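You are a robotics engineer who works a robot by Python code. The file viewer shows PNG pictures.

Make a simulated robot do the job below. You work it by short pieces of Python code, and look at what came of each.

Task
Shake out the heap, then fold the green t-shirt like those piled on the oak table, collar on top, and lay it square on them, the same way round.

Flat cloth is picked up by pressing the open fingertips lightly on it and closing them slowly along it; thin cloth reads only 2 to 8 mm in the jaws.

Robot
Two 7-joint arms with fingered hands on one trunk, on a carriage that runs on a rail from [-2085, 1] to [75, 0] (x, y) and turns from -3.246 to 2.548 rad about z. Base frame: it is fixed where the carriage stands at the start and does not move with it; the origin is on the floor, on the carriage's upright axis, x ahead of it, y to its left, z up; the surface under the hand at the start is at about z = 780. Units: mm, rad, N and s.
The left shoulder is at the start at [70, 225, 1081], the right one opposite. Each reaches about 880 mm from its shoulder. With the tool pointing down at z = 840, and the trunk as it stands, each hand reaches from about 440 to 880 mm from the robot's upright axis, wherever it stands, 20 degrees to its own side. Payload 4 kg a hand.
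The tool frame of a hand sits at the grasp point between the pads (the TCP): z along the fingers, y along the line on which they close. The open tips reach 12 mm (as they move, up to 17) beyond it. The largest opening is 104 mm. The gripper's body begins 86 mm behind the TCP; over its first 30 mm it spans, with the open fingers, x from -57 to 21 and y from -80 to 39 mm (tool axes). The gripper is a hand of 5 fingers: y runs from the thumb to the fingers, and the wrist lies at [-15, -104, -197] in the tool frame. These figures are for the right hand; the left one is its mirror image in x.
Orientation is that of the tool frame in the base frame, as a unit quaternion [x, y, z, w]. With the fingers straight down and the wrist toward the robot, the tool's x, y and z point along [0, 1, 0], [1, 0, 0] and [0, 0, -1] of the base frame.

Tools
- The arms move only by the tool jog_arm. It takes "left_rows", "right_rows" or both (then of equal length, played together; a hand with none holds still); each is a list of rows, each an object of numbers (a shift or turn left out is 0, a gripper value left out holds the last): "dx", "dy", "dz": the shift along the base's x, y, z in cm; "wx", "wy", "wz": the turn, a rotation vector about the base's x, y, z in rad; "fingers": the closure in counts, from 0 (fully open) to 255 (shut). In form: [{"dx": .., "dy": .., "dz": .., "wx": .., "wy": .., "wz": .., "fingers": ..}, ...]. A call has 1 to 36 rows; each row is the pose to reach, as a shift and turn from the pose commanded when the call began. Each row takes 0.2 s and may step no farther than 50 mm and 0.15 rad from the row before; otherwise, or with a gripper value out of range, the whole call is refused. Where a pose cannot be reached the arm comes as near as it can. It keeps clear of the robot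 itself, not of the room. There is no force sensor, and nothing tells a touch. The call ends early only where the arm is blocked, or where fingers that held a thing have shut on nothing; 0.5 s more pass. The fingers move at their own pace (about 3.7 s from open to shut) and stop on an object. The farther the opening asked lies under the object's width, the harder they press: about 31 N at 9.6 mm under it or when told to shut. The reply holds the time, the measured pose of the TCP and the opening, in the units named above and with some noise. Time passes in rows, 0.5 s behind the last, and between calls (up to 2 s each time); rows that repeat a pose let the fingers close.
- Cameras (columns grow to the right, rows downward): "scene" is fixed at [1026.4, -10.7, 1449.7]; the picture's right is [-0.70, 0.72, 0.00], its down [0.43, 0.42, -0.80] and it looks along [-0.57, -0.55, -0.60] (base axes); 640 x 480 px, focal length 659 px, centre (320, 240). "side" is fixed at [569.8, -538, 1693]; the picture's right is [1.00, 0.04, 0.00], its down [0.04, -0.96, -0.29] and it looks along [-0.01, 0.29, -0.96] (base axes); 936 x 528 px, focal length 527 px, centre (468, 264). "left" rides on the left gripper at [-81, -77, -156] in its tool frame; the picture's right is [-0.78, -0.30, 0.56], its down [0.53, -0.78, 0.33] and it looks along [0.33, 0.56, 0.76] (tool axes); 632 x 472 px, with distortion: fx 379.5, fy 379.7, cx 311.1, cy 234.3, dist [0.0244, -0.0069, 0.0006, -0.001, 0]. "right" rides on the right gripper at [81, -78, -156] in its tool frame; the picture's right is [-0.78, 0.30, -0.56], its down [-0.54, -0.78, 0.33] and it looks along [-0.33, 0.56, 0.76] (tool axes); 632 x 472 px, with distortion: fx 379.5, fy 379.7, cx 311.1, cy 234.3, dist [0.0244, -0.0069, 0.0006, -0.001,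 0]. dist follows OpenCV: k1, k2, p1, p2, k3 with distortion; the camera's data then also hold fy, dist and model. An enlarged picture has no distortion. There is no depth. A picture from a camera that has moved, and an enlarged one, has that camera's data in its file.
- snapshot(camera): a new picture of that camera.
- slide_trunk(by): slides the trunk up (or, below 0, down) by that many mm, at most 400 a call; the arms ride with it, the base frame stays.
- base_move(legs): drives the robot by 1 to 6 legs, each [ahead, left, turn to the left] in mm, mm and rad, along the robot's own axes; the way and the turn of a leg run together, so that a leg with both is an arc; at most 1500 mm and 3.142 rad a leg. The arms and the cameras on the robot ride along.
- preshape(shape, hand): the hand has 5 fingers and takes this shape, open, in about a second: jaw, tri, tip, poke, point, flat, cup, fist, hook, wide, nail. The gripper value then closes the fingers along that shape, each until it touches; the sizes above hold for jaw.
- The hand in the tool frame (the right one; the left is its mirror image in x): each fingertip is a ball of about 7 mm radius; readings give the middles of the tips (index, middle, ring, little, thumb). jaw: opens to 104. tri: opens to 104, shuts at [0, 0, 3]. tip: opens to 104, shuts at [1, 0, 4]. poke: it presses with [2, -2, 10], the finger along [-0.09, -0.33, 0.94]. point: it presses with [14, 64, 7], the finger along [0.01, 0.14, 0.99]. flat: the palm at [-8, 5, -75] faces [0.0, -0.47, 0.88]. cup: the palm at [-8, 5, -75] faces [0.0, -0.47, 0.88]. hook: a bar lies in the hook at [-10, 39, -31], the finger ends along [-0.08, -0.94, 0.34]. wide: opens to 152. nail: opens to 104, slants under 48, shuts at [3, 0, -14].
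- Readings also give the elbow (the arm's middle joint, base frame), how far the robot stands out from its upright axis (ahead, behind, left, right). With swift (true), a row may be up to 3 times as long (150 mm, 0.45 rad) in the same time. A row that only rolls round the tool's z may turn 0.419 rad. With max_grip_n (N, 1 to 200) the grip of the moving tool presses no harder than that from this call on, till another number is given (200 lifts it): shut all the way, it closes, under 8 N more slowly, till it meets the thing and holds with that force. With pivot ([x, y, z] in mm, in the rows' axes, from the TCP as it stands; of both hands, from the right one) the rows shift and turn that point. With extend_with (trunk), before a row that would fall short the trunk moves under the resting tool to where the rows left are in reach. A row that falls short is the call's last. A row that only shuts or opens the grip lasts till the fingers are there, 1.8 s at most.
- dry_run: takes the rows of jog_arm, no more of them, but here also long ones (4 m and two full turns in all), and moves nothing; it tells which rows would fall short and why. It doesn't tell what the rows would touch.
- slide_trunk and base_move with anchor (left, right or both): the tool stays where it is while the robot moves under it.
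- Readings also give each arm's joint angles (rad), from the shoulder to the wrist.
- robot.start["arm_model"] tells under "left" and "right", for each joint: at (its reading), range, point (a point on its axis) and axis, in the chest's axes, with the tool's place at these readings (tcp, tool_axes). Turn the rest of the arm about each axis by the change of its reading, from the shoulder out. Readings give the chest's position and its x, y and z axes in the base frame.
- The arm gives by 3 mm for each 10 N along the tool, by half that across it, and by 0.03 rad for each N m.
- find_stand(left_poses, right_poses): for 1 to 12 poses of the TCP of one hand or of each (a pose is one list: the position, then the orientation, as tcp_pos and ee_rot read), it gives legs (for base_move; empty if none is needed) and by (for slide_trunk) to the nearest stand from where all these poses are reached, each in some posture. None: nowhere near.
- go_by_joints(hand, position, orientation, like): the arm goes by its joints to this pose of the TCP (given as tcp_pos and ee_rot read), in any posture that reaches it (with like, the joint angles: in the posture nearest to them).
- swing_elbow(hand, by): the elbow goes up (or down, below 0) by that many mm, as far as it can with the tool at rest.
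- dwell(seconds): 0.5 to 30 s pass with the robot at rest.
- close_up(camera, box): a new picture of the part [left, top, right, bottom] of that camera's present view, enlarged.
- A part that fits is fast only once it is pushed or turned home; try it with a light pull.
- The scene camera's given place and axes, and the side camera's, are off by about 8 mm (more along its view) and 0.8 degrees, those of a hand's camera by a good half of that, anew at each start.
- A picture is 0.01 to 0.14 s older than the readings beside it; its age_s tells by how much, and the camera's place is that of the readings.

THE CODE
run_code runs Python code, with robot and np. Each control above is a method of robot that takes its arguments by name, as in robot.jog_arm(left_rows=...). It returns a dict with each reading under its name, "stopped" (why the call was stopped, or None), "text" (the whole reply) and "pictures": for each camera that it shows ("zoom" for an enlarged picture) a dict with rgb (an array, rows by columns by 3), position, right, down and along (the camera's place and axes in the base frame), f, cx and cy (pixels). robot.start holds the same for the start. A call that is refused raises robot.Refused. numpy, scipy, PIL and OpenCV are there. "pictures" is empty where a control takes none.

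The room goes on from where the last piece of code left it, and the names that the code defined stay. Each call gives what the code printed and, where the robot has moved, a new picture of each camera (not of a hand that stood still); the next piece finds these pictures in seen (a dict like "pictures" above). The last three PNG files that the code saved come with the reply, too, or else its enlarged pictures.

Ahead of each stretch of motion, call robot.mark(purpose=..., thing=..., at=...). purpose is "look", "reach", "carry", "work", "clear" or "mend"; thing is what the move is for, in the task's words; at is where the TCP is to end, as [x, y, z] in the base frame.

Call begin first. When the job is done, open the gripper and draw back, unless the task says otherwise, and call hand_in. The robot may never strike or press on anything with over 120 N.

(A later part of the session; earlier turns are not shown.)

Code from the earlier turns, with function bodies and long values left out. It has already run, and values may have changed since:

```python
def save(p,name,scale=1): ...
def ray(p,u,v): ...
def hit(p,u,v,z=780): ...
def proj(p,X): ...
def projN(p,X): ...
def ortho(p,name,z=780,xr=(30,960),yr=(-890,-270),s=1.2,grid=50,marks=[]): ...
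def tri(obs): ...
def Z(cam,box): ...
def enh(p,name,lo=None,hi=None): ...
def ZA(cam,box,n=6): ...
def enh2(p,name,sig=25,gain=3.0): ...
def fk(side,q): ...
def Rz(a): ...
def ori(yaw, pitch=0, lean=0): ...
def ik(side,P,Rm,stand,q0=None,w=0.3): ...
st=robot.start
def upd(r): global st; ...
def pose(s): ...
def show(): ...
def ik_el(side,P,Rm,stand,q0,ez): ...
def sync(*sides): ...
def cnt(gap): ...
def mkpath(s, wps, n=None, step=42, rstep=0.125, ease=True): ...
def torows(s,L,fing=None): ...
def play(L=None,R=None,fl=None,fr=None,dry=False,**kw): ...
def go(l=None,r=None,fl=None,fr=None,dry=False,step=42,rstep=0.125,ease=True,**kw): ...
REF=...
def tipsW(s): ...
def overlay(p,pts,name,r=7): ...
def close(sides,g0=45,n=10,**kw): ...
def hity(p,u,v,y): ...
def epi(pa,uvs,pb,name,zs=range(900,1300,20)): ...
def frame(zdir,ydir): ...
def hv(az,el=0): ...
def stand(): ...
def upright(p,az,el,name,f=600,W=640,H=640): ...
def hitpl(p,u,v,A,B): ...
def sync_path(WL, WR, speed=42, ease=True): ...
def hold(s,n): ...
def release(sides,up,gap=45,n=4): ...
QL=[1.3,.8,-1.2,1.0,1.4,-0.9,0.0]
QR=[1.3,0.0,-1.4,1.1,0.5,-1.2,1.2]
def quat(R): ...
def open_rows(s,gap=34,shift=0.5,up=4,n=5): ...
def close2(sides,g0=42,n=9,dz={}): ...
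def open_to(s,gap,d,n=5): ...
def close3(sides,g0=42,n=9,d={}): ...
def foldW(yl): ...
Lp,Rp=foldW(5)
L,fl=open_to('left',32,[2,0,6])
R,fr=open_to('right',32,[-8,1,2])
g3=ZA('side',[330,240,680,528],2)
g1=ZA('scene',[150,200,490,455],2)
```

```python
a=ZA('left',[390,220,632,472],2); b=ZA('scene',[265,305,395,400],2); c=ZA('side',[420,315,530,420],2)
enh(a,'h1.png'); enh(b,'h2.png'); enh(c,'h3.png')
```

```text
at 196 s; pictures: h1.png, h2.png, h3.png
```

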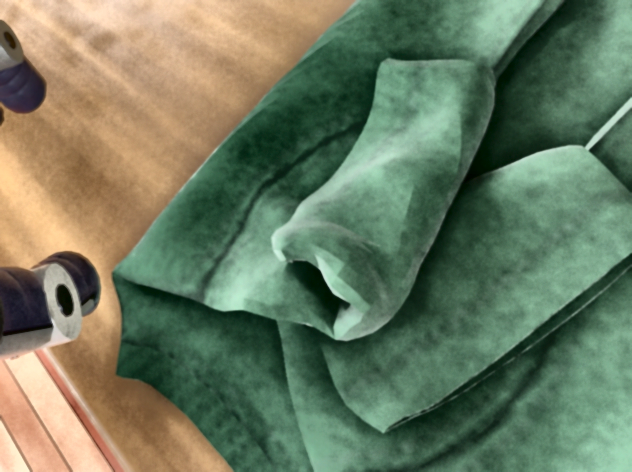

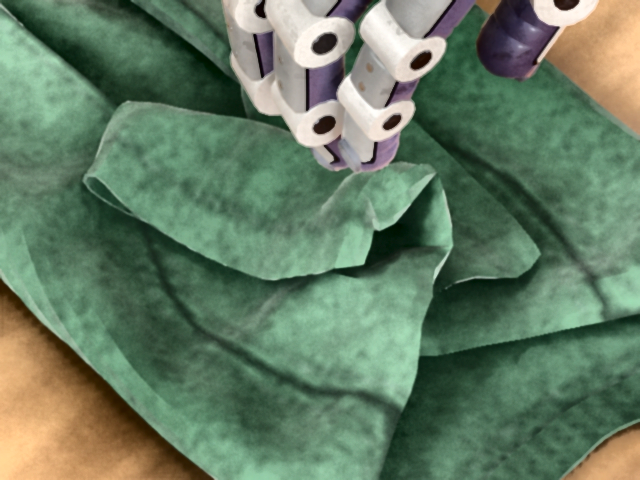

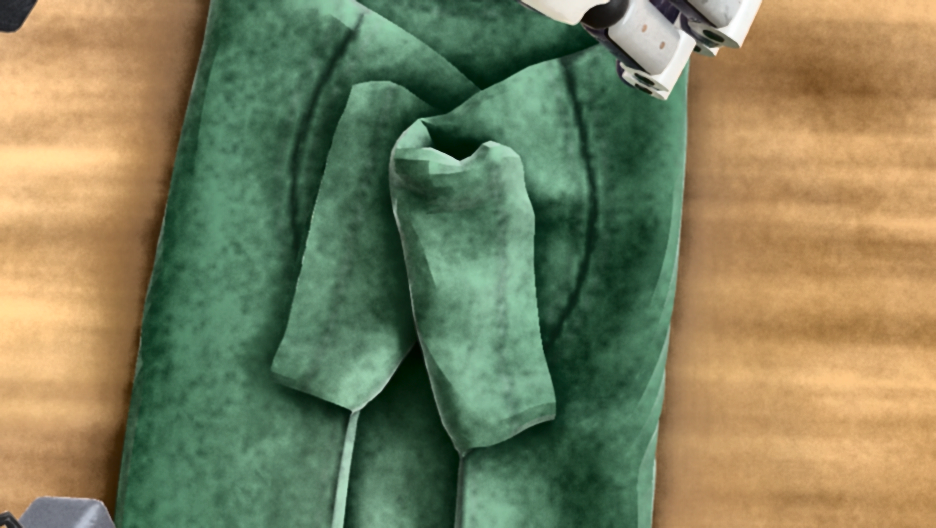

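```python
ortho(REF['side'],'o1.png',z=807,xr=(140,460),yr=(-710,-400),s=3,grid=25)
d=ZA('right',[60,190,330,430],2); e=ZA('scene',[150,215,290,320],2); enh(d,'h4.png'); enh(e,'h5.png')
```

```text
at 196 s; pictures: o1.png, h4.png, h5.png
```

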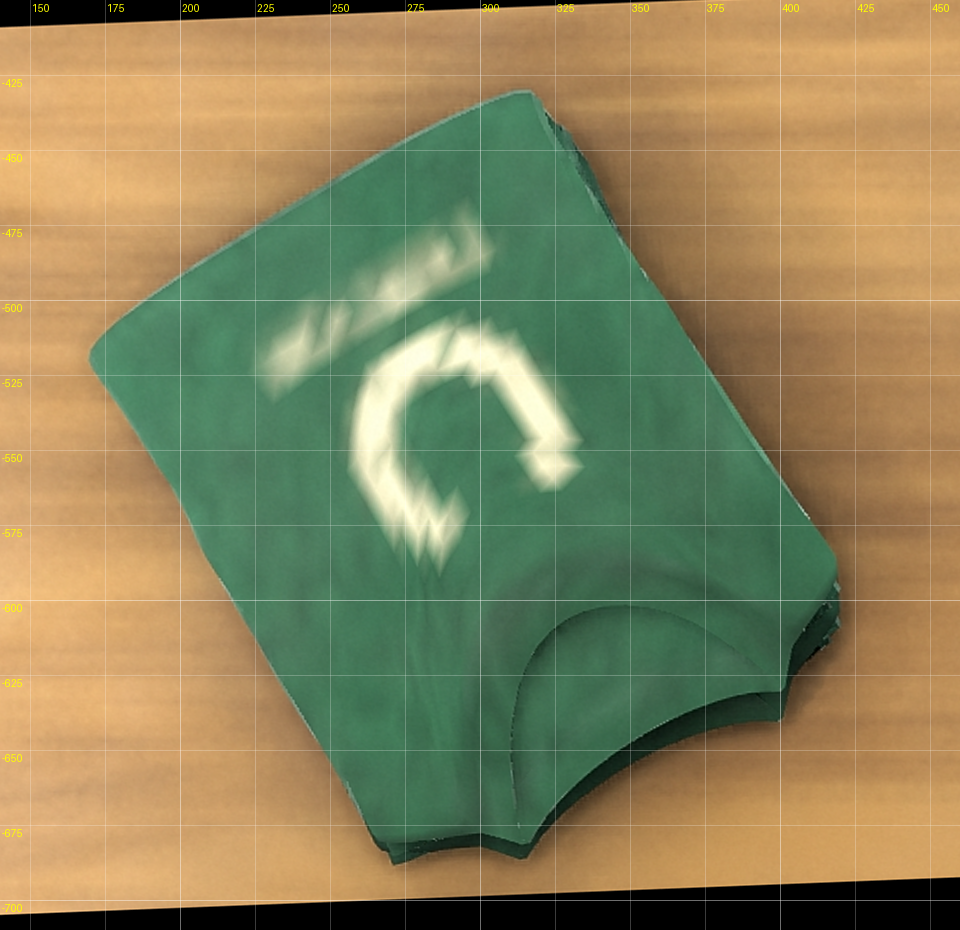

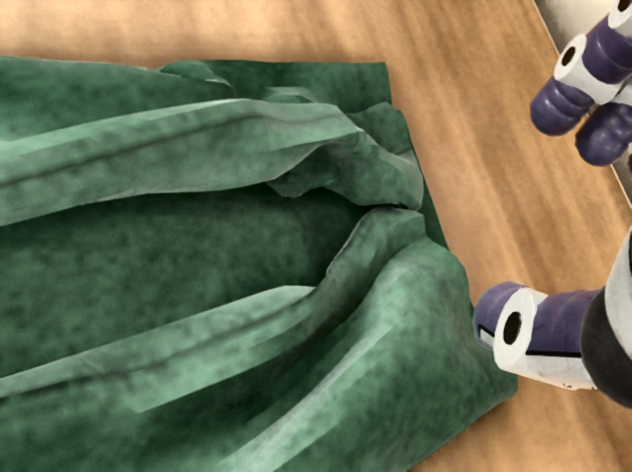

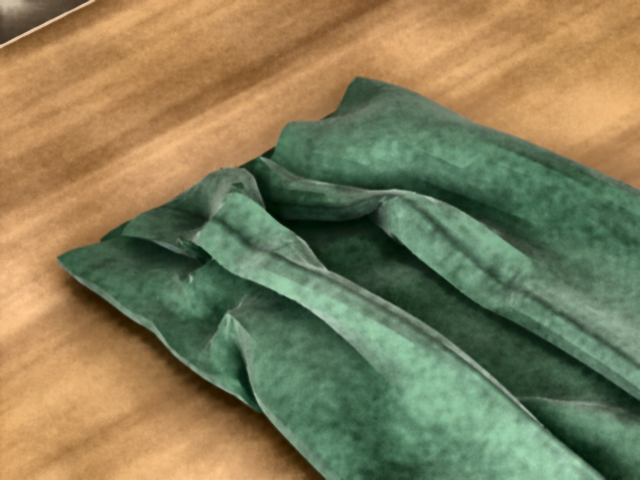

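```python
print('cuff top free',tri([(a,277,245),(b,365,265),(c,492,142)]))
print('cuff top fold',tri([(a,338,338),(b,435,175),(c,420,120)]))
print('cuff low free',tri([(a,385,60),(b,85,180),(c,555,418)]))
print('cuff low fold',tri([(a,490,68),(b,127,101),(c,465,450)]))
print('r cuff',tri([(a,385,430),(b,540,255),(c,353,86)]))
print('hem L',tri([(d,386,64),(e,58,260)]),'hem R',tri([(d,516,395),(e,358,78)]))
print('lump',tri([(d,335,106),(e,197,240)]),tri([(d,362,130),(e,232,192)]),tri([(d,318,288),(e,385,197)]))
```

```text
cuff top free (array([ 585.9, -403.6,  812.1]), [2.6, 1.1, 3.1])
cuff top fold (array([ 556.6, -399.1,  822.5]), [8.2, 4.7, 4.4])
cuff low free (array([ 608. , -488.2,  796. ]), [6.3, 2.1, 5.6])
cuff low fold (array([ 578.1, -501.4,  795.6]), [5.1, 2.4, 3.8])
r cuff (array([ 536.2, -382.8,  791.6]), [3.4, 0.4, 3.2])
hem L (array([ 629.4, -740.2,  790.2]), [3.9, 3.9]) hem R (array([ 486.4, -751.6,  783.1]), [1.3, 1.3])
lump (array([ 600.8, -697.7,  806.2]), [4.0, 4.0]) (array([ 584.6, -697.2,  817.7]), [3.7, 3.7]) (array([ 538.5, -674.5,  800.6]), [3.3, 3.3])
at 196 s; pictures: none, as the robot has not moved
```

```python
robot.mark(purpose='work',thing='green t-shirt (press the cuff flat and slide the strip to the table edge)',at=[552,-332,795])
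RL=ori(-75,6)
go(l=[([563,-390,850],RL),([563,-390,795],RL)],dry=True)
go(l=[([563,-390,850],RL)],rstep=0.13)
go(l=[([563,-390,794],RL)],step=14); print(tipsW('left').round(1)); show()
```

```text
every row is in reach
left fingertips at the last pose, as now bent (base frame): [[565.0, -419.0, 794.0], [581.0, -415.0, 794.0], [597.0, -410.0, 798.0], [612.0, -407.0, 810.0], [556.0, -363.0, 789.0]]
left at [ 564.1 -389.8  850. ] err [1.1 0.2 0. ] rot err 0.002 gap 39.9
left at [ 562.5 -390.6  796.8] err [-0.5 -0.6  2.8] rot err 0.006 gap 39.9
[[ 563.  -419.1  795.7]
 [ 580.3 -415.3  796. ]
 [ 596.8 -410.3  799.9]
 [ 611.2 -407.5  811.8]
 [ 555.9 -363.6  790.1]]
t 199.8
left_tcp_pos [562.5, -390.6, 796.8]
left_ee_rot [0.99, 0.13, 0.006, 0.055]
left_finger_gap 39.9
left_joint angles [1.435, 0.616, -1.625, 1.686, 0.953, -0.834, 0.757]
left_elbow [613.0, 45.0, 1021.1]
right_tcp_pos [519.4, -689.5, 890.6]
right_ee_rot [0.899, 0.418, 0.053, 0.119]
right_finger_gap 39.9
right_joint angles [1.325, 0.482, -1.112, 1.134, 0.749, -0.991, 0.597]
right_elbow [90.0, -522.0, 995.0]
robot x, y, heading [77.7, 1.1, -0.769]
chest position [74.9, 0.4, 1061.6]
at 200 s; pictures: scene, left, side
```

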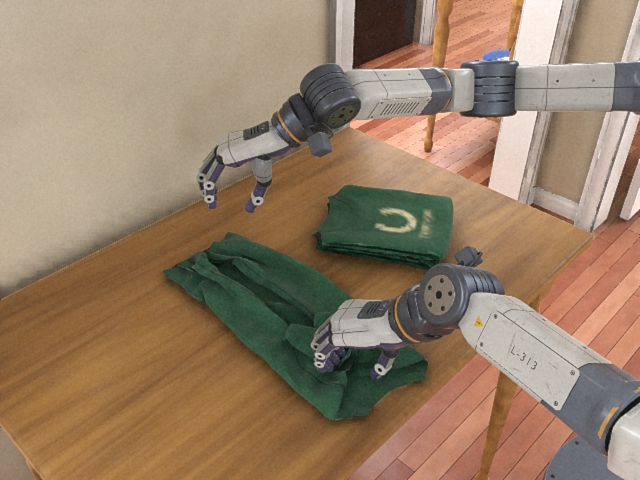

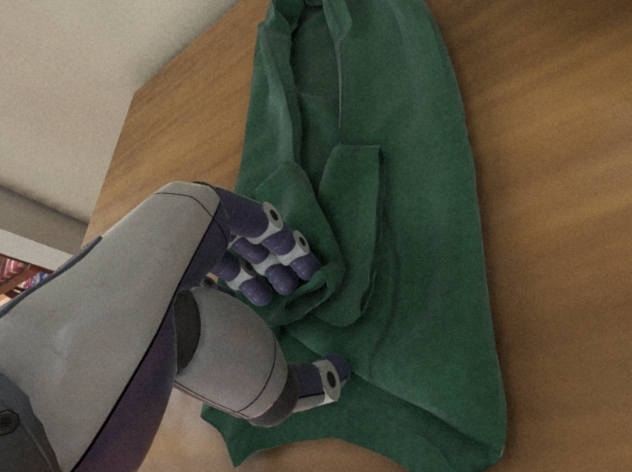

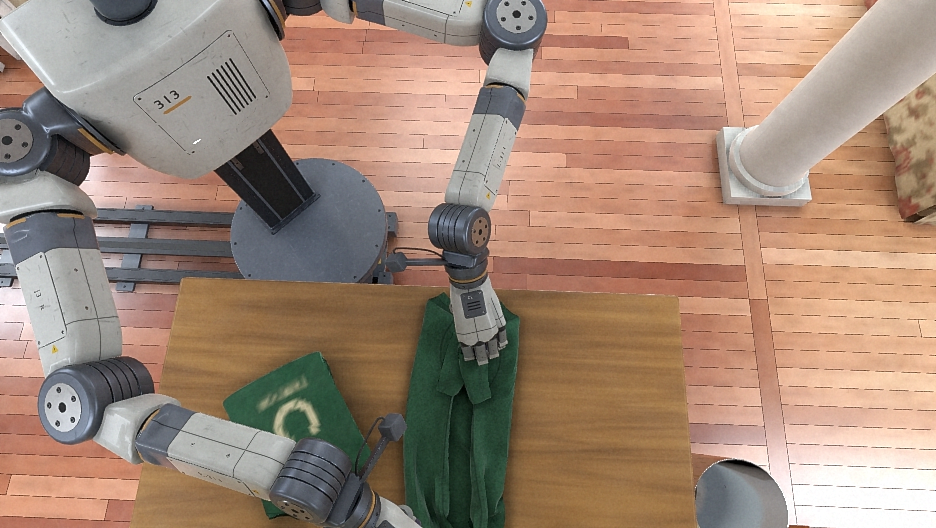

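```python
go(l=[([557,-360,795],RL)],step=10)
g3=ZA('side',[330,240,680,528],2); ortho(g3,'o1.png',z=788,xr=(420,760),yr=(-720,-240),s=1.9,grid=25)
```

```text
left at [ 557.8 -361.4  797.3] err [ 0.8 -1.4  2.3] rot err 0.007 gap 41.4
at 201 s; pictures: scene, left, side, o1.png
```

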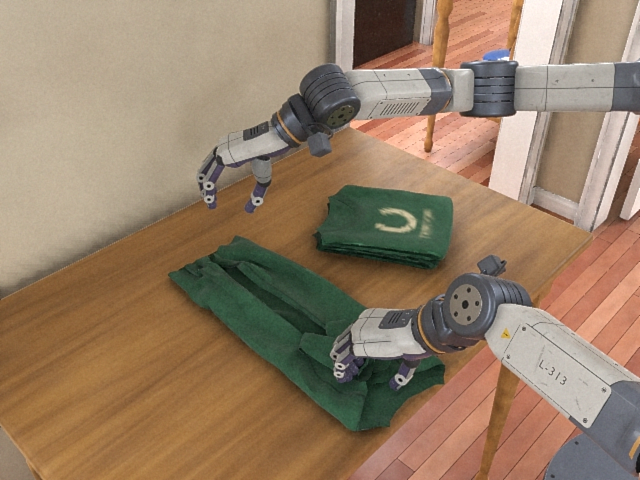

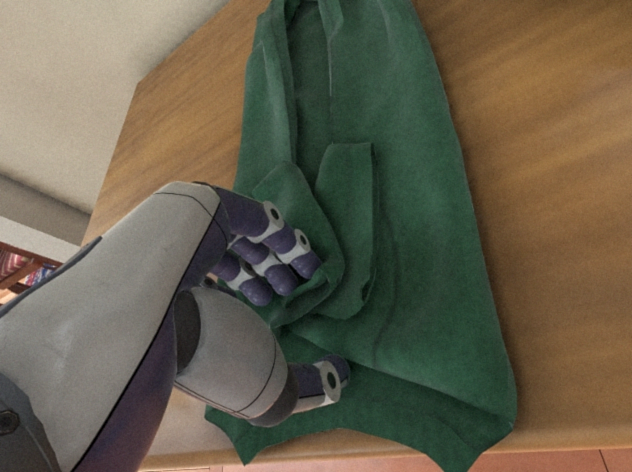

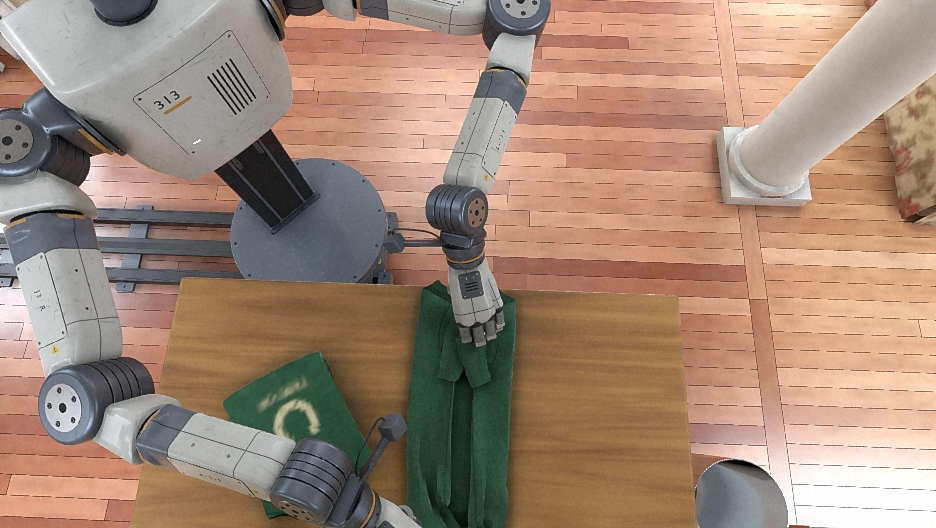

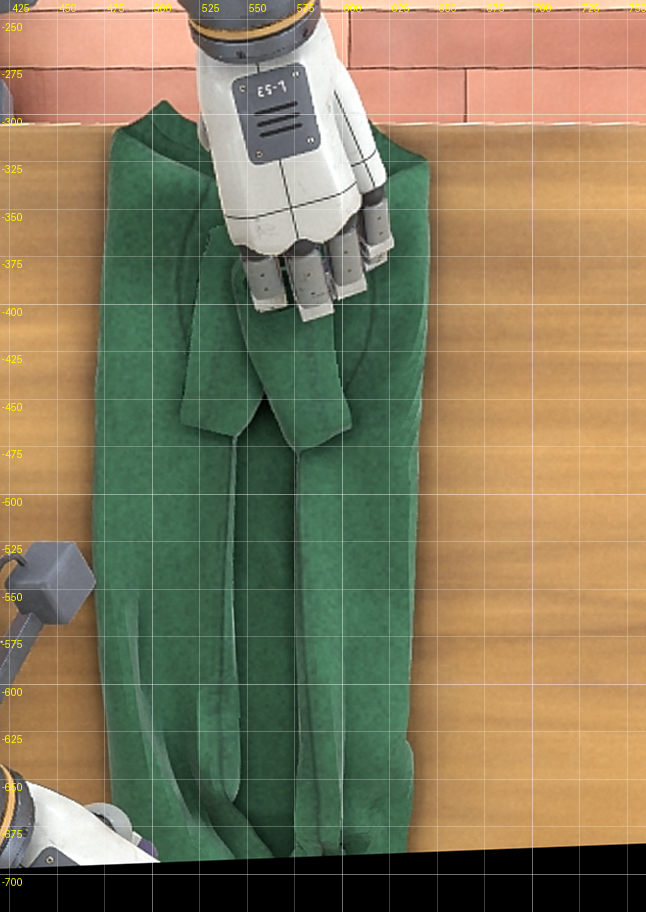

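```python
go(l=[([553,-320,795],RL)],step=12)
robot.mark(purpose='reach',thing='green t-shirt (middle of the hem)',at=[556,-668,791])
go(l=[([553,-322,835],RL),([570,-400,895],ori(-80,4))],step=30)
print('hem pinch')
for th in [-55,-62,-68,-75]:
    S_=(75,th,1040)
    print(th,ik('left',[556,-668,791],ori(-86,0),S_,QL),ik('left',[556,-285,812],ori(-88,35),S_,QL))
print('flat pinch')
for th in [-45,-55,-65]:
  for cz in [1060,1140]:
    S_=(75,th,cz)
    print(th,cz,ik('left',[612,-290,790],ori(-116,55),S_,QL),ik('right',[500,-280,790],ori(-60,55),S_,QR))
g3=ZA('side',[330,220,680,528],2); ortho(g3,'o1.png',z=788,xr=(420,760),yr=(-720,-230),s=1.9,grid=25)
g1=ZA('scene',[170,220,510,475],2); ortho(g1,'o2.png',z=788,xr=(420,760),yr=(-720,-230),s=1.9,grid=25)
```

```text
left at [ 552.9 -321.2  797.3] err [-0.1 -1.2  2.3] rot err 0.006 gap 40.5
left at [ 569.7 -400.   895.5] err [-0.3  0.   0.5] rot err 0.001 gap 42.6
hem pinch
-55 (array([ 1.47, -0.16, -1.43,  0.12,  1.6 , -0.81, -0.34]), 20.4, array([ 429., -242., 1011.])) (array([ 0.04,  1.22, -0.3 ,  2.21,  0.79, -0.34,  0.37]), 0.0, array([573., 234., 920.]))
-62 (array([ 1.46, -0.01, -1.22,  0.17,  1.4 , -0.9 , -0.32]), 0.0, array([ 446., -265., 1010.])) (array([ 0.79,  1.64, -1.29,  2.27,  2.5 ,  0.25, -1.14]), 0.0, array([ 608.,  203., 1046.]))
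-68 (array([ 1.4 ,  0.34, -1.29,  0.66,  1.31, -0.93, -0.02]), 0.0, array([ 518., -246.,  991.])) (array([ 0.83,  1.8 , -1.44,  2.31,  2.14,  0.32, -0.76]), 0.0, array([ 605.,  184., 1082.]))
-75 (array([ 1.36,  0.59, -1.29,  0.91,  1.26, -0.95,  0.12]), 0.0, array([ 553., -242.,  985.])) (array([ 1.04,  1.99, -1.71,  2.34,  1.89,  0.34, -0.55]), 0.0, array([ 591.,  174., 1099.]))
flat pinch
-45 1060 (array([ 0.42,  0.56, -0.23,  1.34,  2.17, -1.17, -1.48]), 0.0, array([504., 137., 802.])) (array([ 0.81, -0.09, -1.66,  1.59, -0.8 , -1.98,  1.54]), 0.0, array([ 173., -344.,  827.]))
-45 1140 (array([ 0.45,  0.55, -0.4 ,  1.11,  2.33, -1.19, -1.75]), 0.0, array([506., 130., 883.])) (array([ 0.81, -0.13, -1.84,  1.38, -0.67, -1.97,  1.81]), 0.0, array([ 179., -333.,  905.]))
-55 1060 (array([ 0.17,  0.64,  0.06,  1.47,  2.17, -1.17, -1.45]), 0.0, array([503., 135., 794.])) (array([ 0.98, -0.28, -1.87,  1.48, -0.53, -1.98,  1.72]), 0.0, array([ 174., -338.,  876.]))
-55 1140 (array([ 0.19,  0.68, -0.16,  1.25,  2.39, -1.16, -1.76]), 0.0, array([513., 136., 882.])) (array([ 0.9 , -0.33, -2.03,  1.26, -0.48, -1.91,  1.93]), 0.0, array([ 173., -313.,  937.]))
-65 1060 (array([-0.15,  0.74,  0.31,  1.56,  2.34, -1.12, -1.52]), 0.0, array([514., 146., 814.])) (array([ 0.71, -0.37, -1.72,  1.37, -0.86, -1.7 ,  1.54]), 0.0, array([ 113., -279.,  823.]))
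-65 1140 (array([-0.09,  0.65,  0.23,  1.35,  2.31, -1.22, -1.71]), 0.0, array([497., 123., 871.])) (array([ 0.54, -0.37, -1.71,  1.14, -1.02, -1.56,  1.69]), 0.0, array([  95., -240.,  872.]))
at 205 s; pictures: scene, left, side, o1.png, o2.png
```

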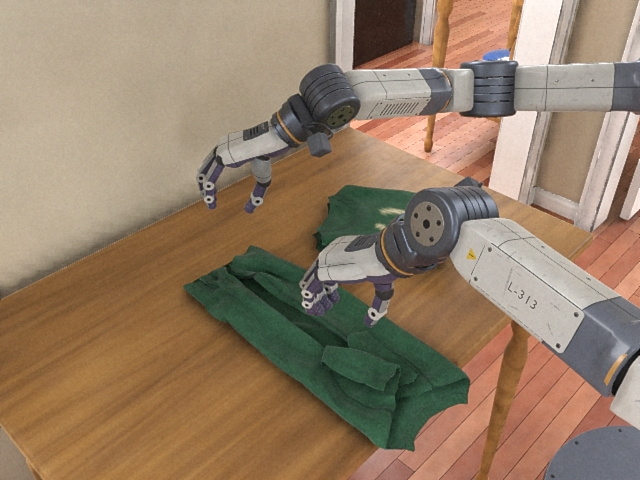

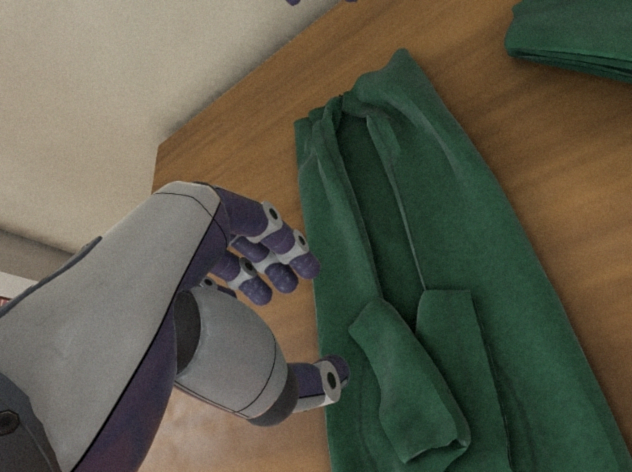

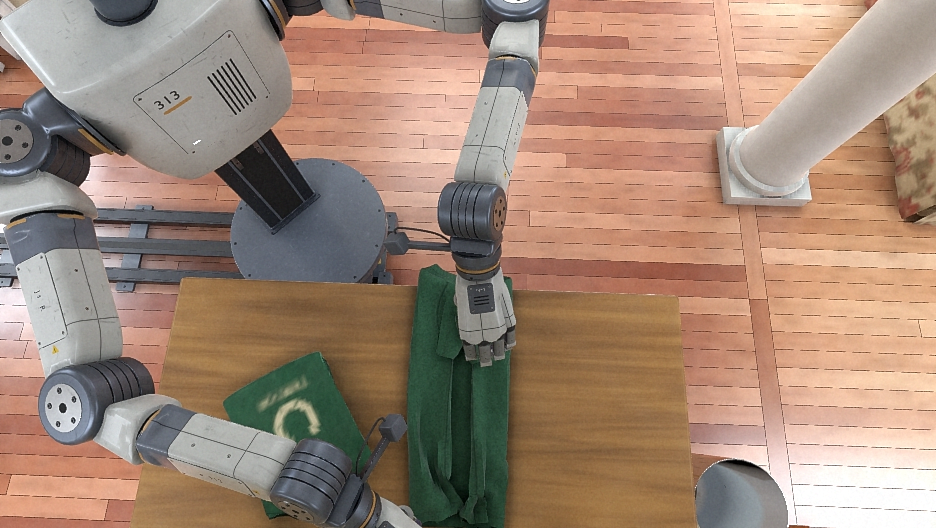

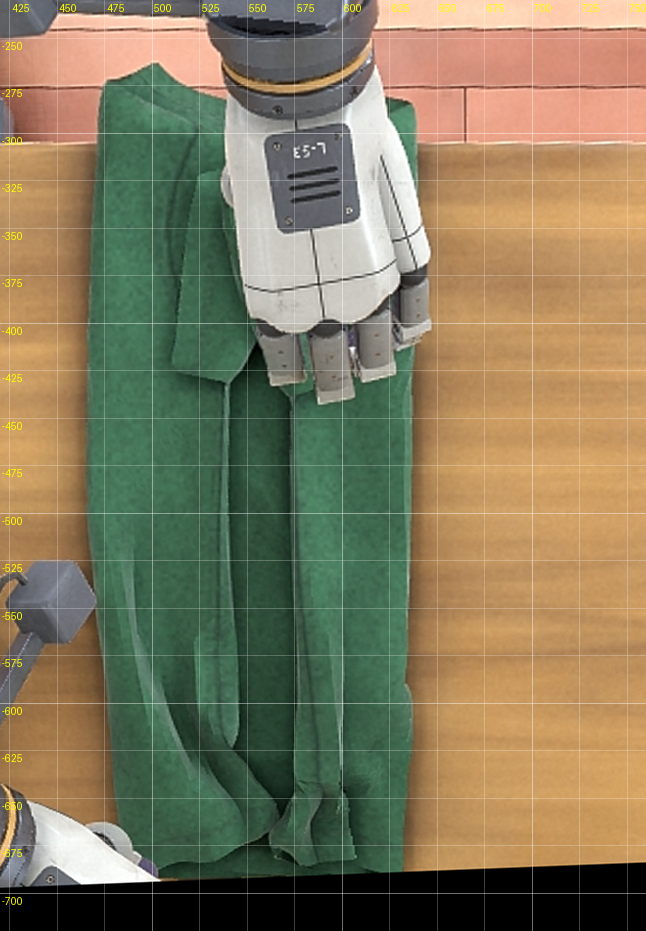

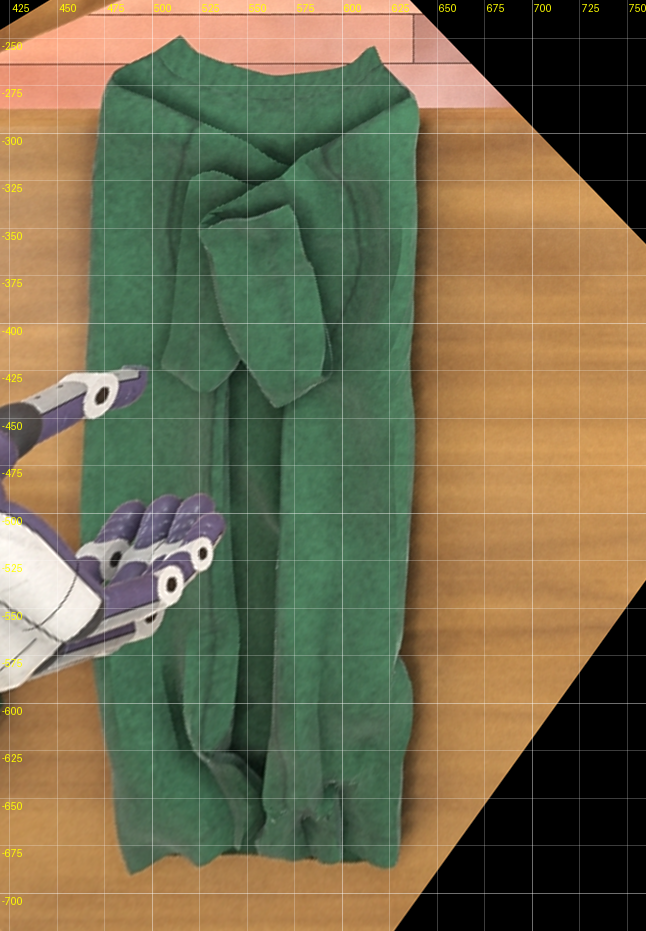

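```python
go(r=[([410,-530,900],ori(-38,15))])
upd(robot.base_move(legs=[[0,0,np.radians(-68)-st['robot x, y, heading'][2]]],anchor='left')); sync(); show()
RL=ori(-88,-3)
go(l=[([559,-640,870],RL),([559,-678,840],RL),([559,-678,791],RL)],dry=True)
go(l=[([562,-620,875],RL),([559,-678,838],RL)])
T=tipsW('left').copy(); c=robot.snapshot(camera='left')['pictures']['left']
ortho(c,'o1.png',z=786,xr=(460,660),yr=(-740,-590),s=4,grid=25,marks=T)
```

```text
right at [ 409.3 -530.3  900.1] err [-0.7 -0.3  0.1] rot err 0.005 gap 39.9
t 210.9
left_tcp_pos [571.2, -399.2, 895.0]
left_ee_rot [0.995, 0.09, 0.003, 0.036]
left_finger_gap 42.6
left_joint angles [1.585, 1.264, -1.525, 1.986, 1.206, -1.009, 0.62]
left_elbow [651.0, 29.0, 1066.0]
right_tcp_pos [167.5, -620.0, 899.8]
right_ee_rot [0.962, 0.241, 0.03, 0.125]
right_finger_gap 39.9
right_joint angles [1.19, 0.775, -1.101, 1.993, 0.637, -1.356, 1.0]
right_elbow [-223.0, -458.0, 977.0]
robot x, y, heading [76.6, 1.0, -1.181]
chest position [75.4, 0.1, 1063.7]
every row is in reach
left fingertips at the last pose, as now bent (base frame): [[554.0, -706.0, 786.0], [571.0, -705.0, 787.0], [588.0, -705.0, 790.0], [603.0, -707.0, 801.0], [558.0, -649.0, 789.0]]
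left at [ 559.1 -678.   838.3] err [0.1 0.  0.3] rot err 0.005 gap 42.6
at 213 s; pictures: scene, right, left, side, o1.png
```

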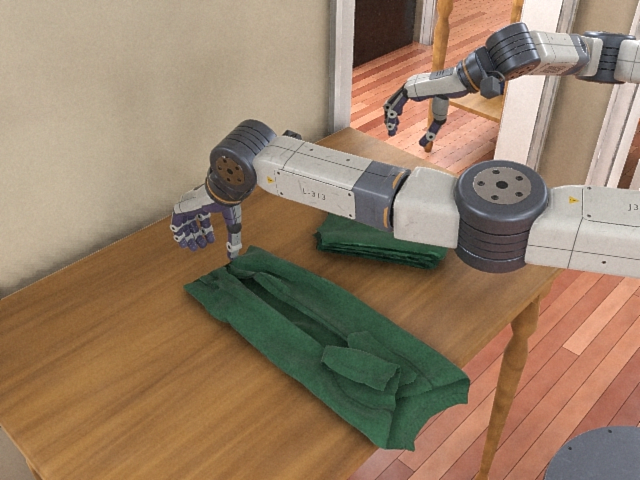

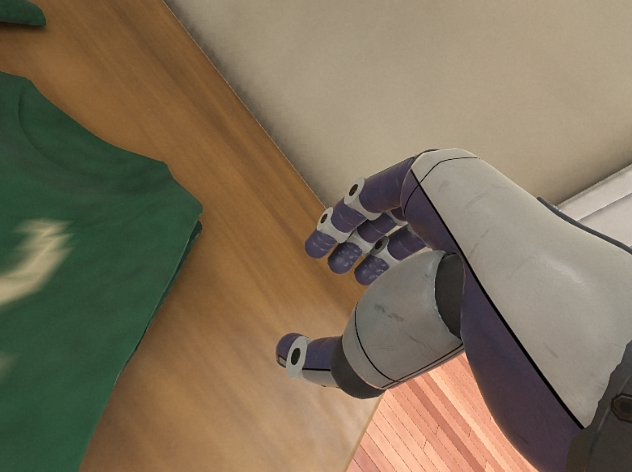

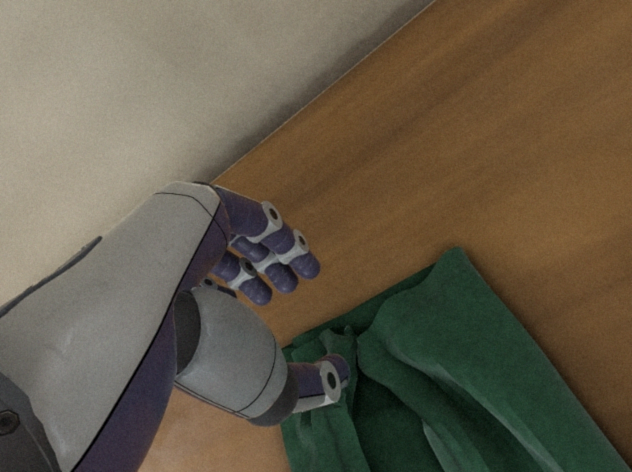

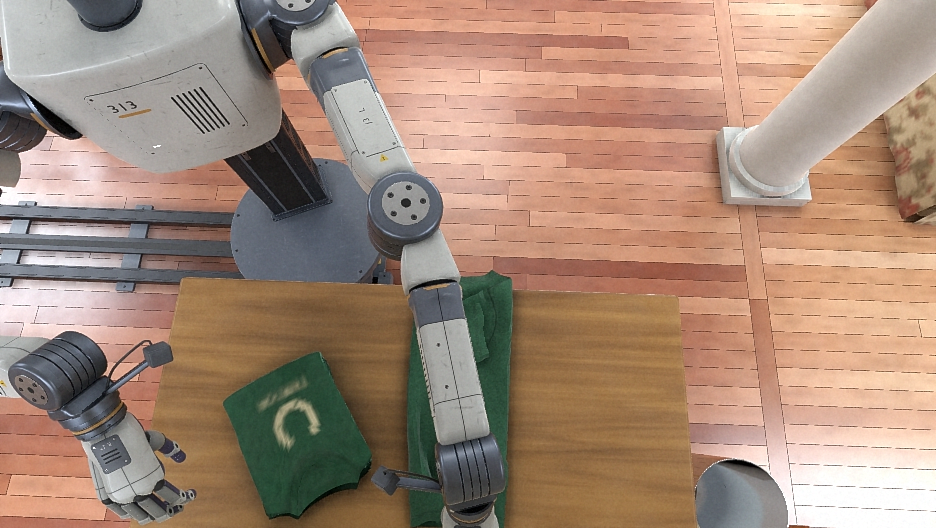

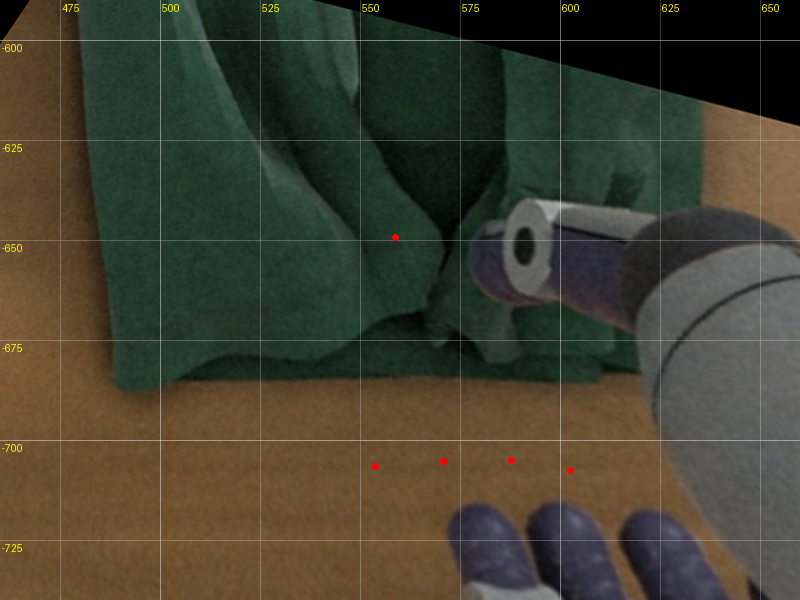

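```python
go(l=[([561,-679,790],RL)],step=14); print(tipsW('left').round(1))
r=close3('l',g0=43,d=dict(left=[0,12,0])); print(st['left_fingertips'])
a=Z('left',[200,150,530,400]); b=Z('scene',[160,215,300,320])
```

```text
left at [ 559.9 -677.7  792.7] err [-1.1  1.3  2.7] rot err 0.006 gap 42.6
[[ 554.8 -703.9  787.8]
 [ 571.8 -705.   788.6]
 [ 588.8 -704.9  791.5]
 [ 603.5 -707.3  803.1]
 [ 559.6 -649.2  790.5]]
left at [ 561.5 -666.8  790.1] err [0.5 0.2 0.1] rot err 0.005 gap 1.8
[[-7.8, -2.3, -1.3], [9.7, 2.8, 0.4], [27.9, 4.2, 1.3], [43.8, 6.0, -12.1], [-1.8, 18.3, -10.0]]
at 219 s; pictures: scene, left, side, 358_zoom.png, 359_zoom.png
```

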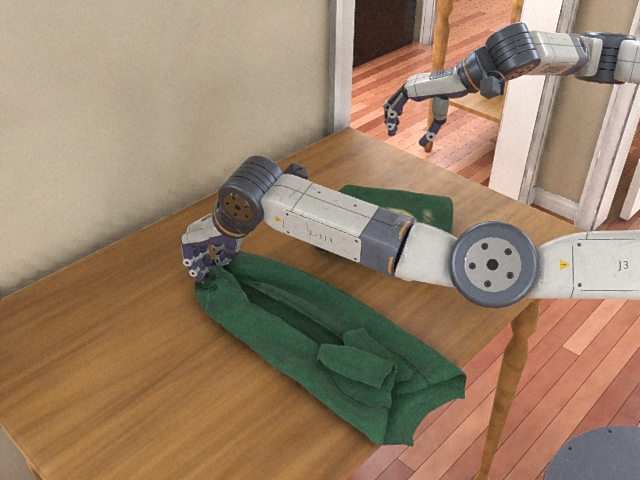

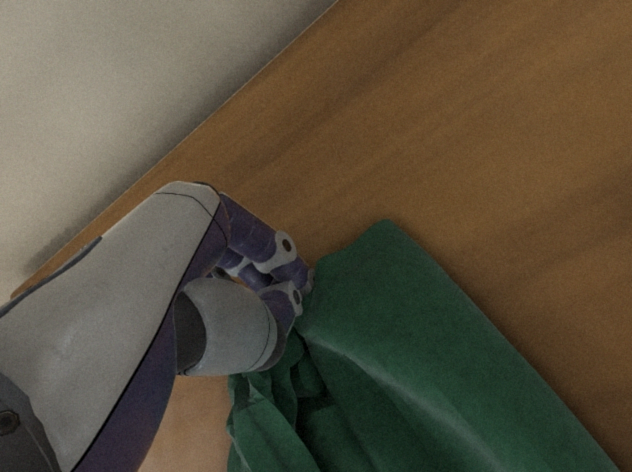

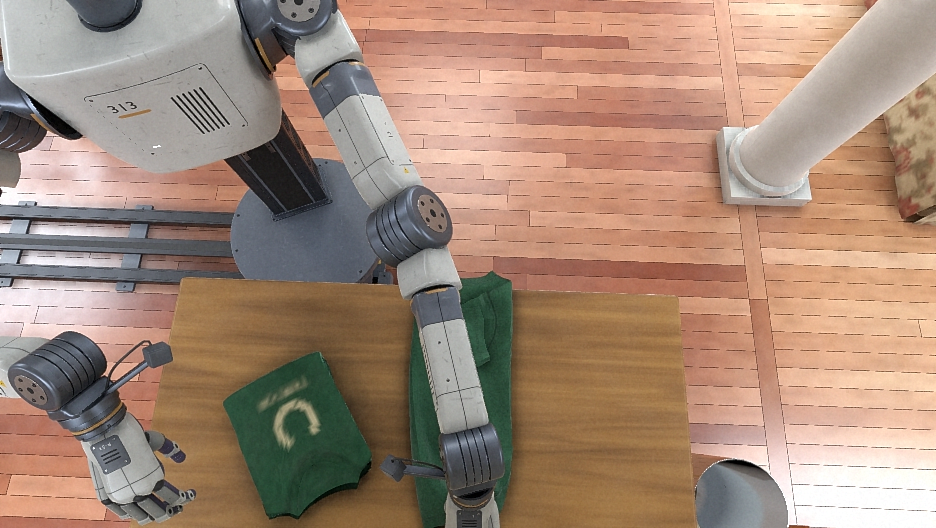

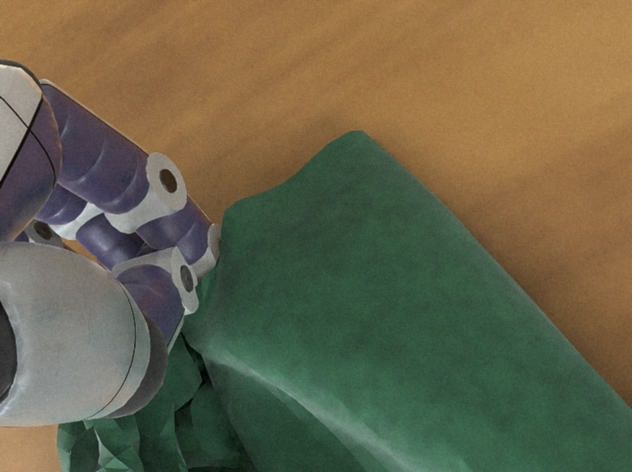

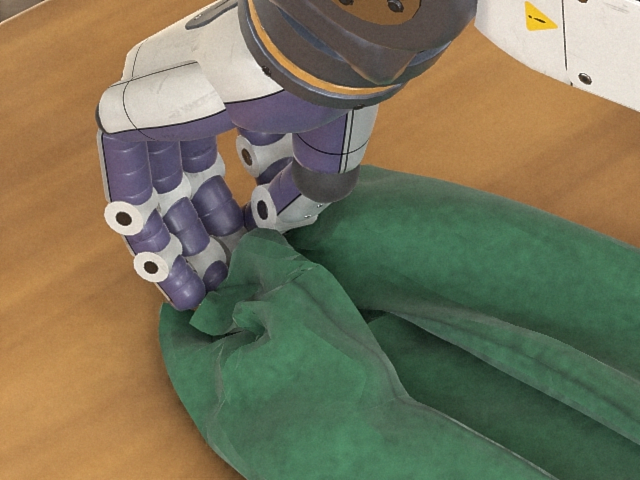

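```python
robot.mark(purpose='work',thing='green t-shirt (fold the hem up to the collar)',at=[555,-300,815])
go(l=[([561,-655,835],ori(-88,2))],step=14); print(st['left_fingertips'])
a=ZA('left',[200,150,560,420],2); b=ZA('scene',[160,205,320,325],2); c=ZA('right',[0,0,160,120],1); enh(a,'h1.png'); enh(b,'h2.png')
```

```text
left at [ 560.3 -655.   834.7] err [-0.7  0.  -0.3] rot err 0.003 gap 0.3
[[-6.1, -2.4, -0.1], [11.9, 3.1, 1.1], [28.0, 3.2, 1.6], [42.7, 4.2, -11.8], [1.3, 19.6, -8.9]]
at 221 s; pictures: scene, left, side, h1.png, h2.png
```

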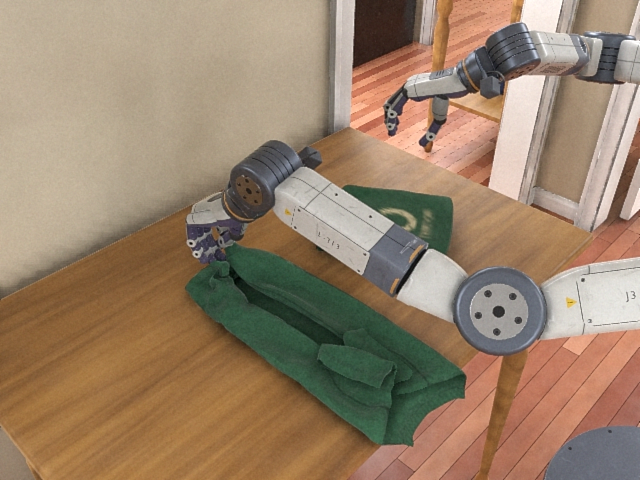

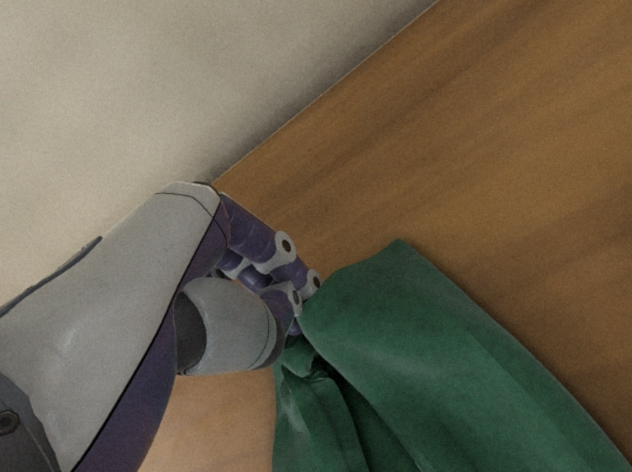

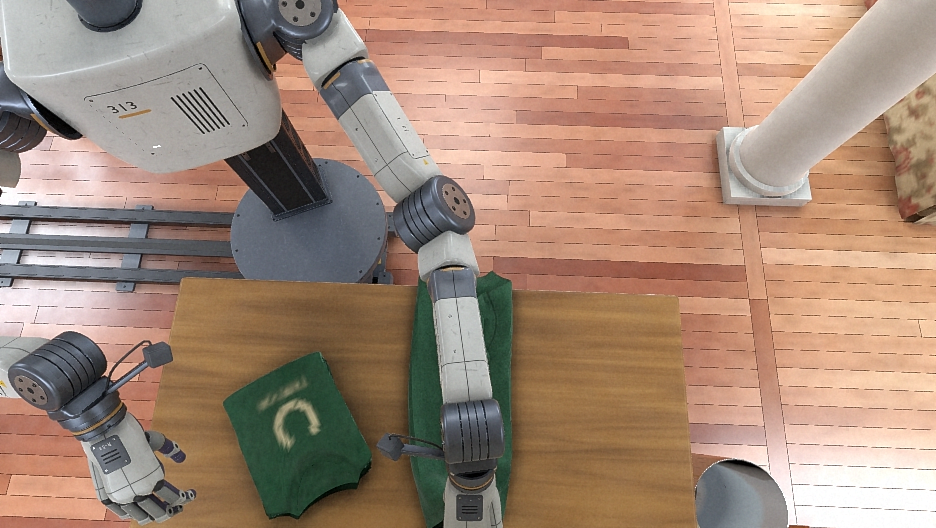

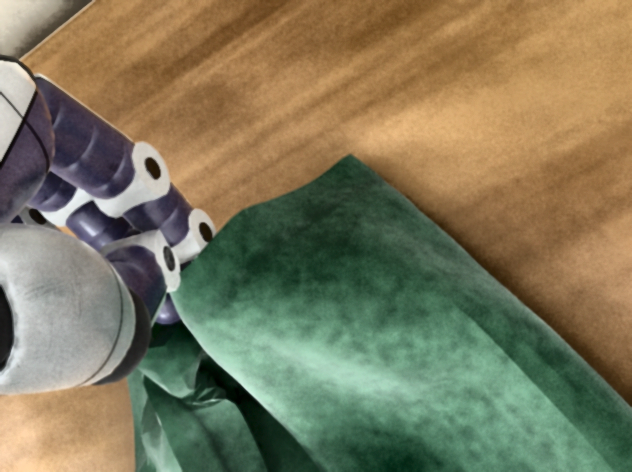

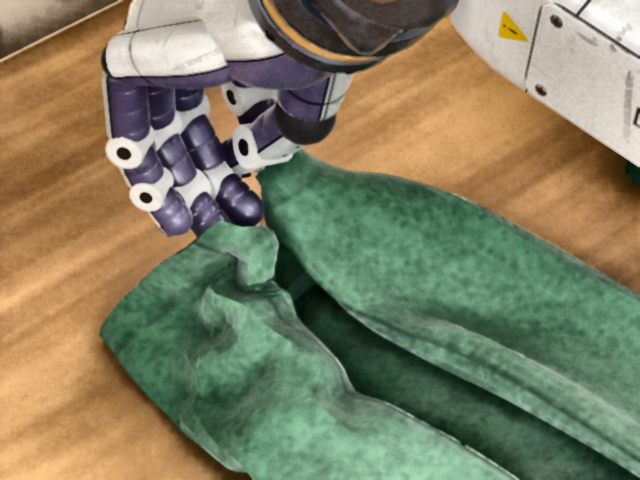

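```python
robot.mark(purpose='mend',thing='green t-shirt (lay the flap corner back and take the hem itself)',at=[556,-680,790])
go(l=[([545,-664,820],ori(-88,0)),([535,-668,801],ori(-88,0))],step=10)
L,fl=open_to('left',43,[0,0,8],n=6); play(L,None,fl)
go(l=[([538,-670,835],None),([552,-676,850],ori(-88,0))],step=18)
T=tipsW('left').copy(); c=robot.snapshot(camera='left')['pictures']['left']
ortho(c,'o1.png',z=786,xr=(460,660),yr=(-740,-590),s=4,grid=25,marks=T)
b=ZA('scene',[160,205,320,325],2); enh(b,'h2.png'); ortho(b,'o2.png',z=786,xr=(460,660),yr=(-740,-590),s=4,grid=25,marks=T)
```

```text
left at [ 535.2 -668.4  800.6] err [ 0.2 -0.4 -0.4] rot err 0.008 gap 0.6
left at [ 534.9 -668.4  808.9] err [-0.1 -0.4 -0.1] rot err 0.008 gap 41.4
left at [ 551.6 -675.8  850.1] err [-0.4  0.2  0.1] rot err 0.008 gap 42.0
at 225 s; pictures: scene, left, side, o1.png, h2.png, o2.png
```

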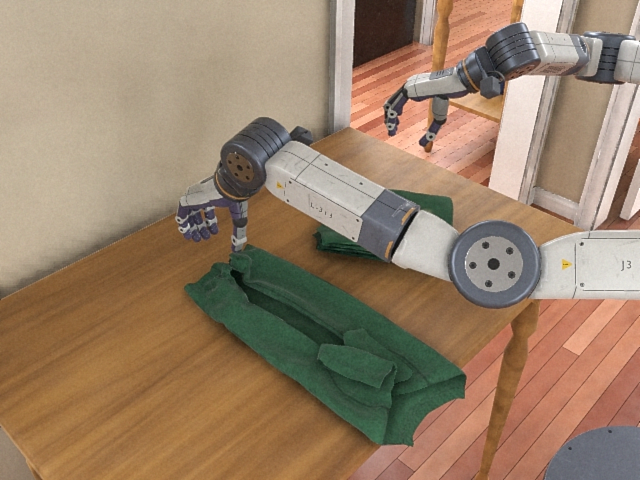

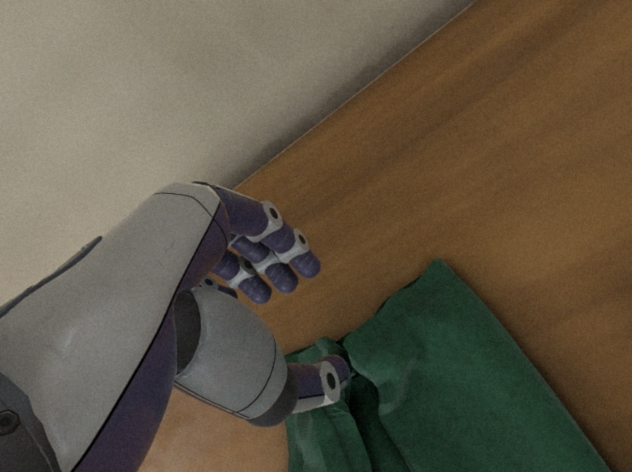

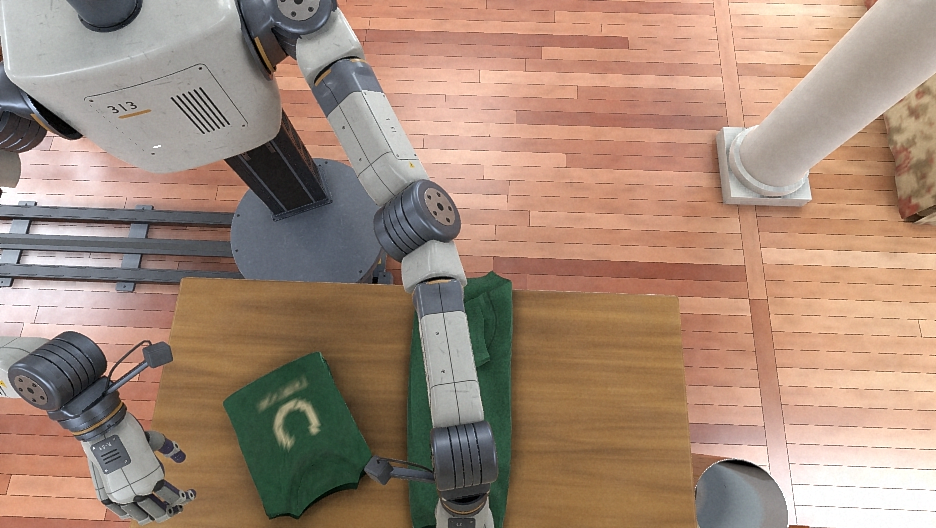

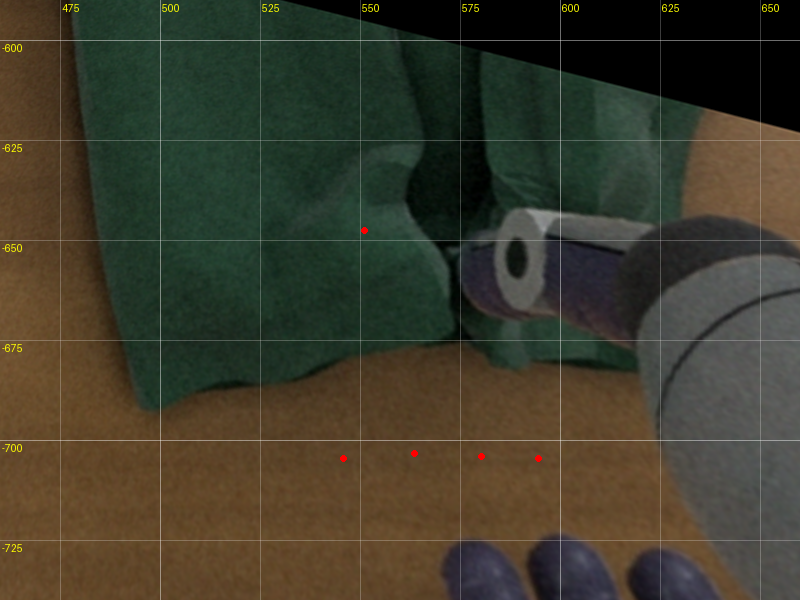

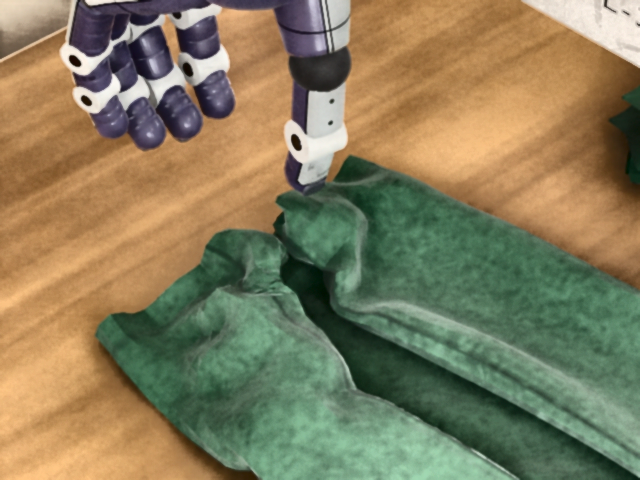

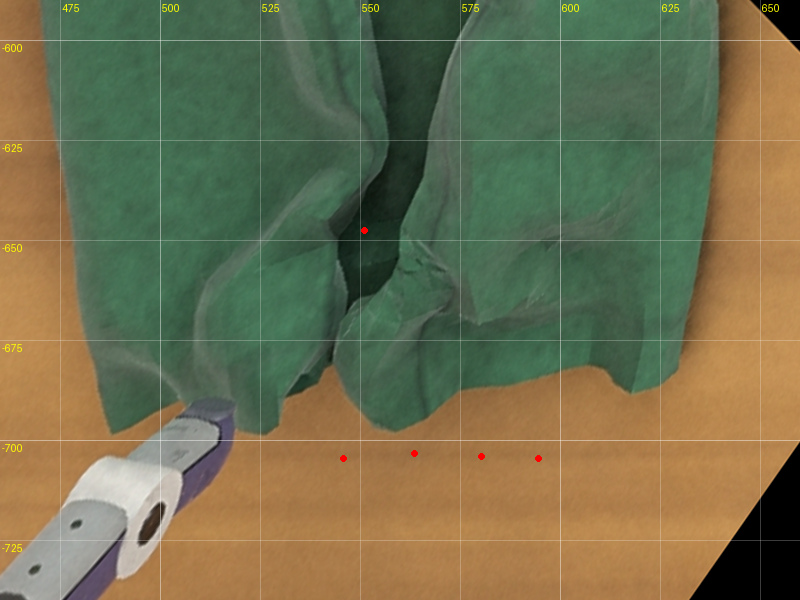

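```python
RL=ori(-89,1)
go(l=[([566,-669,825],RL),([566,-669,790],RL)],step=14); print(tipsW('left').round(1))
r=close3('l',g0=42,d=dict(left=[0,-8,0])); print(st['left_fingertips'])
robot.mark(purpose='work',thing='green t-shirt (fold the hem up to the collar)',at=[555,-300,815])
if r['left_finger_gap']>1:
    go(l=[([565,-668,838],ori(-89,4))],step=14); print(st['left_fingertips'])
a=ZA('left',[200,150,560,420],2); b=ZA('scene',[160,205,320,325],2); enh(a,'h1.png'); enh(b,'h2.png')
```

```text
left at [ 565.8 -668.9  793.3] err [-0.2  0.1  3.3] rot err 0.004 gap 42.6
[[ 559.7 -697.8  790.1]
 [ 577.4 -696.7  790.1]
 [ 594.1 -697.5  793.8]
 [ 608.3 -698.1  805.7]
 [ 566.6 -639.8  790.1]]
left at [ 566.3 -676.8  791.8] err [0.3 0.2 1.8] rot err 0.006 gap 5.1
[[-8.8, 12.1, 3.5], [10.2, 7.8, 3.1], [28.0, 5.4, 0.4], [42.0, 6.4, -12.0], [-5.1, -1.6, 0.1]]
left at [ 565.3 -667.4  837.5] err [ 0.3  0.6 -0.5] rot err 0.007 gap 2.4
[[-8.7, 13.0, 4.9], [10.4, 7.0, 3.0], [27.3, 3.1, 0.9], [41.5, 5.9, -11.8], [-5.0, 0.8, 0.3]]
at 233 s; pictures: scene, left, side, h1.png, h2.png
```

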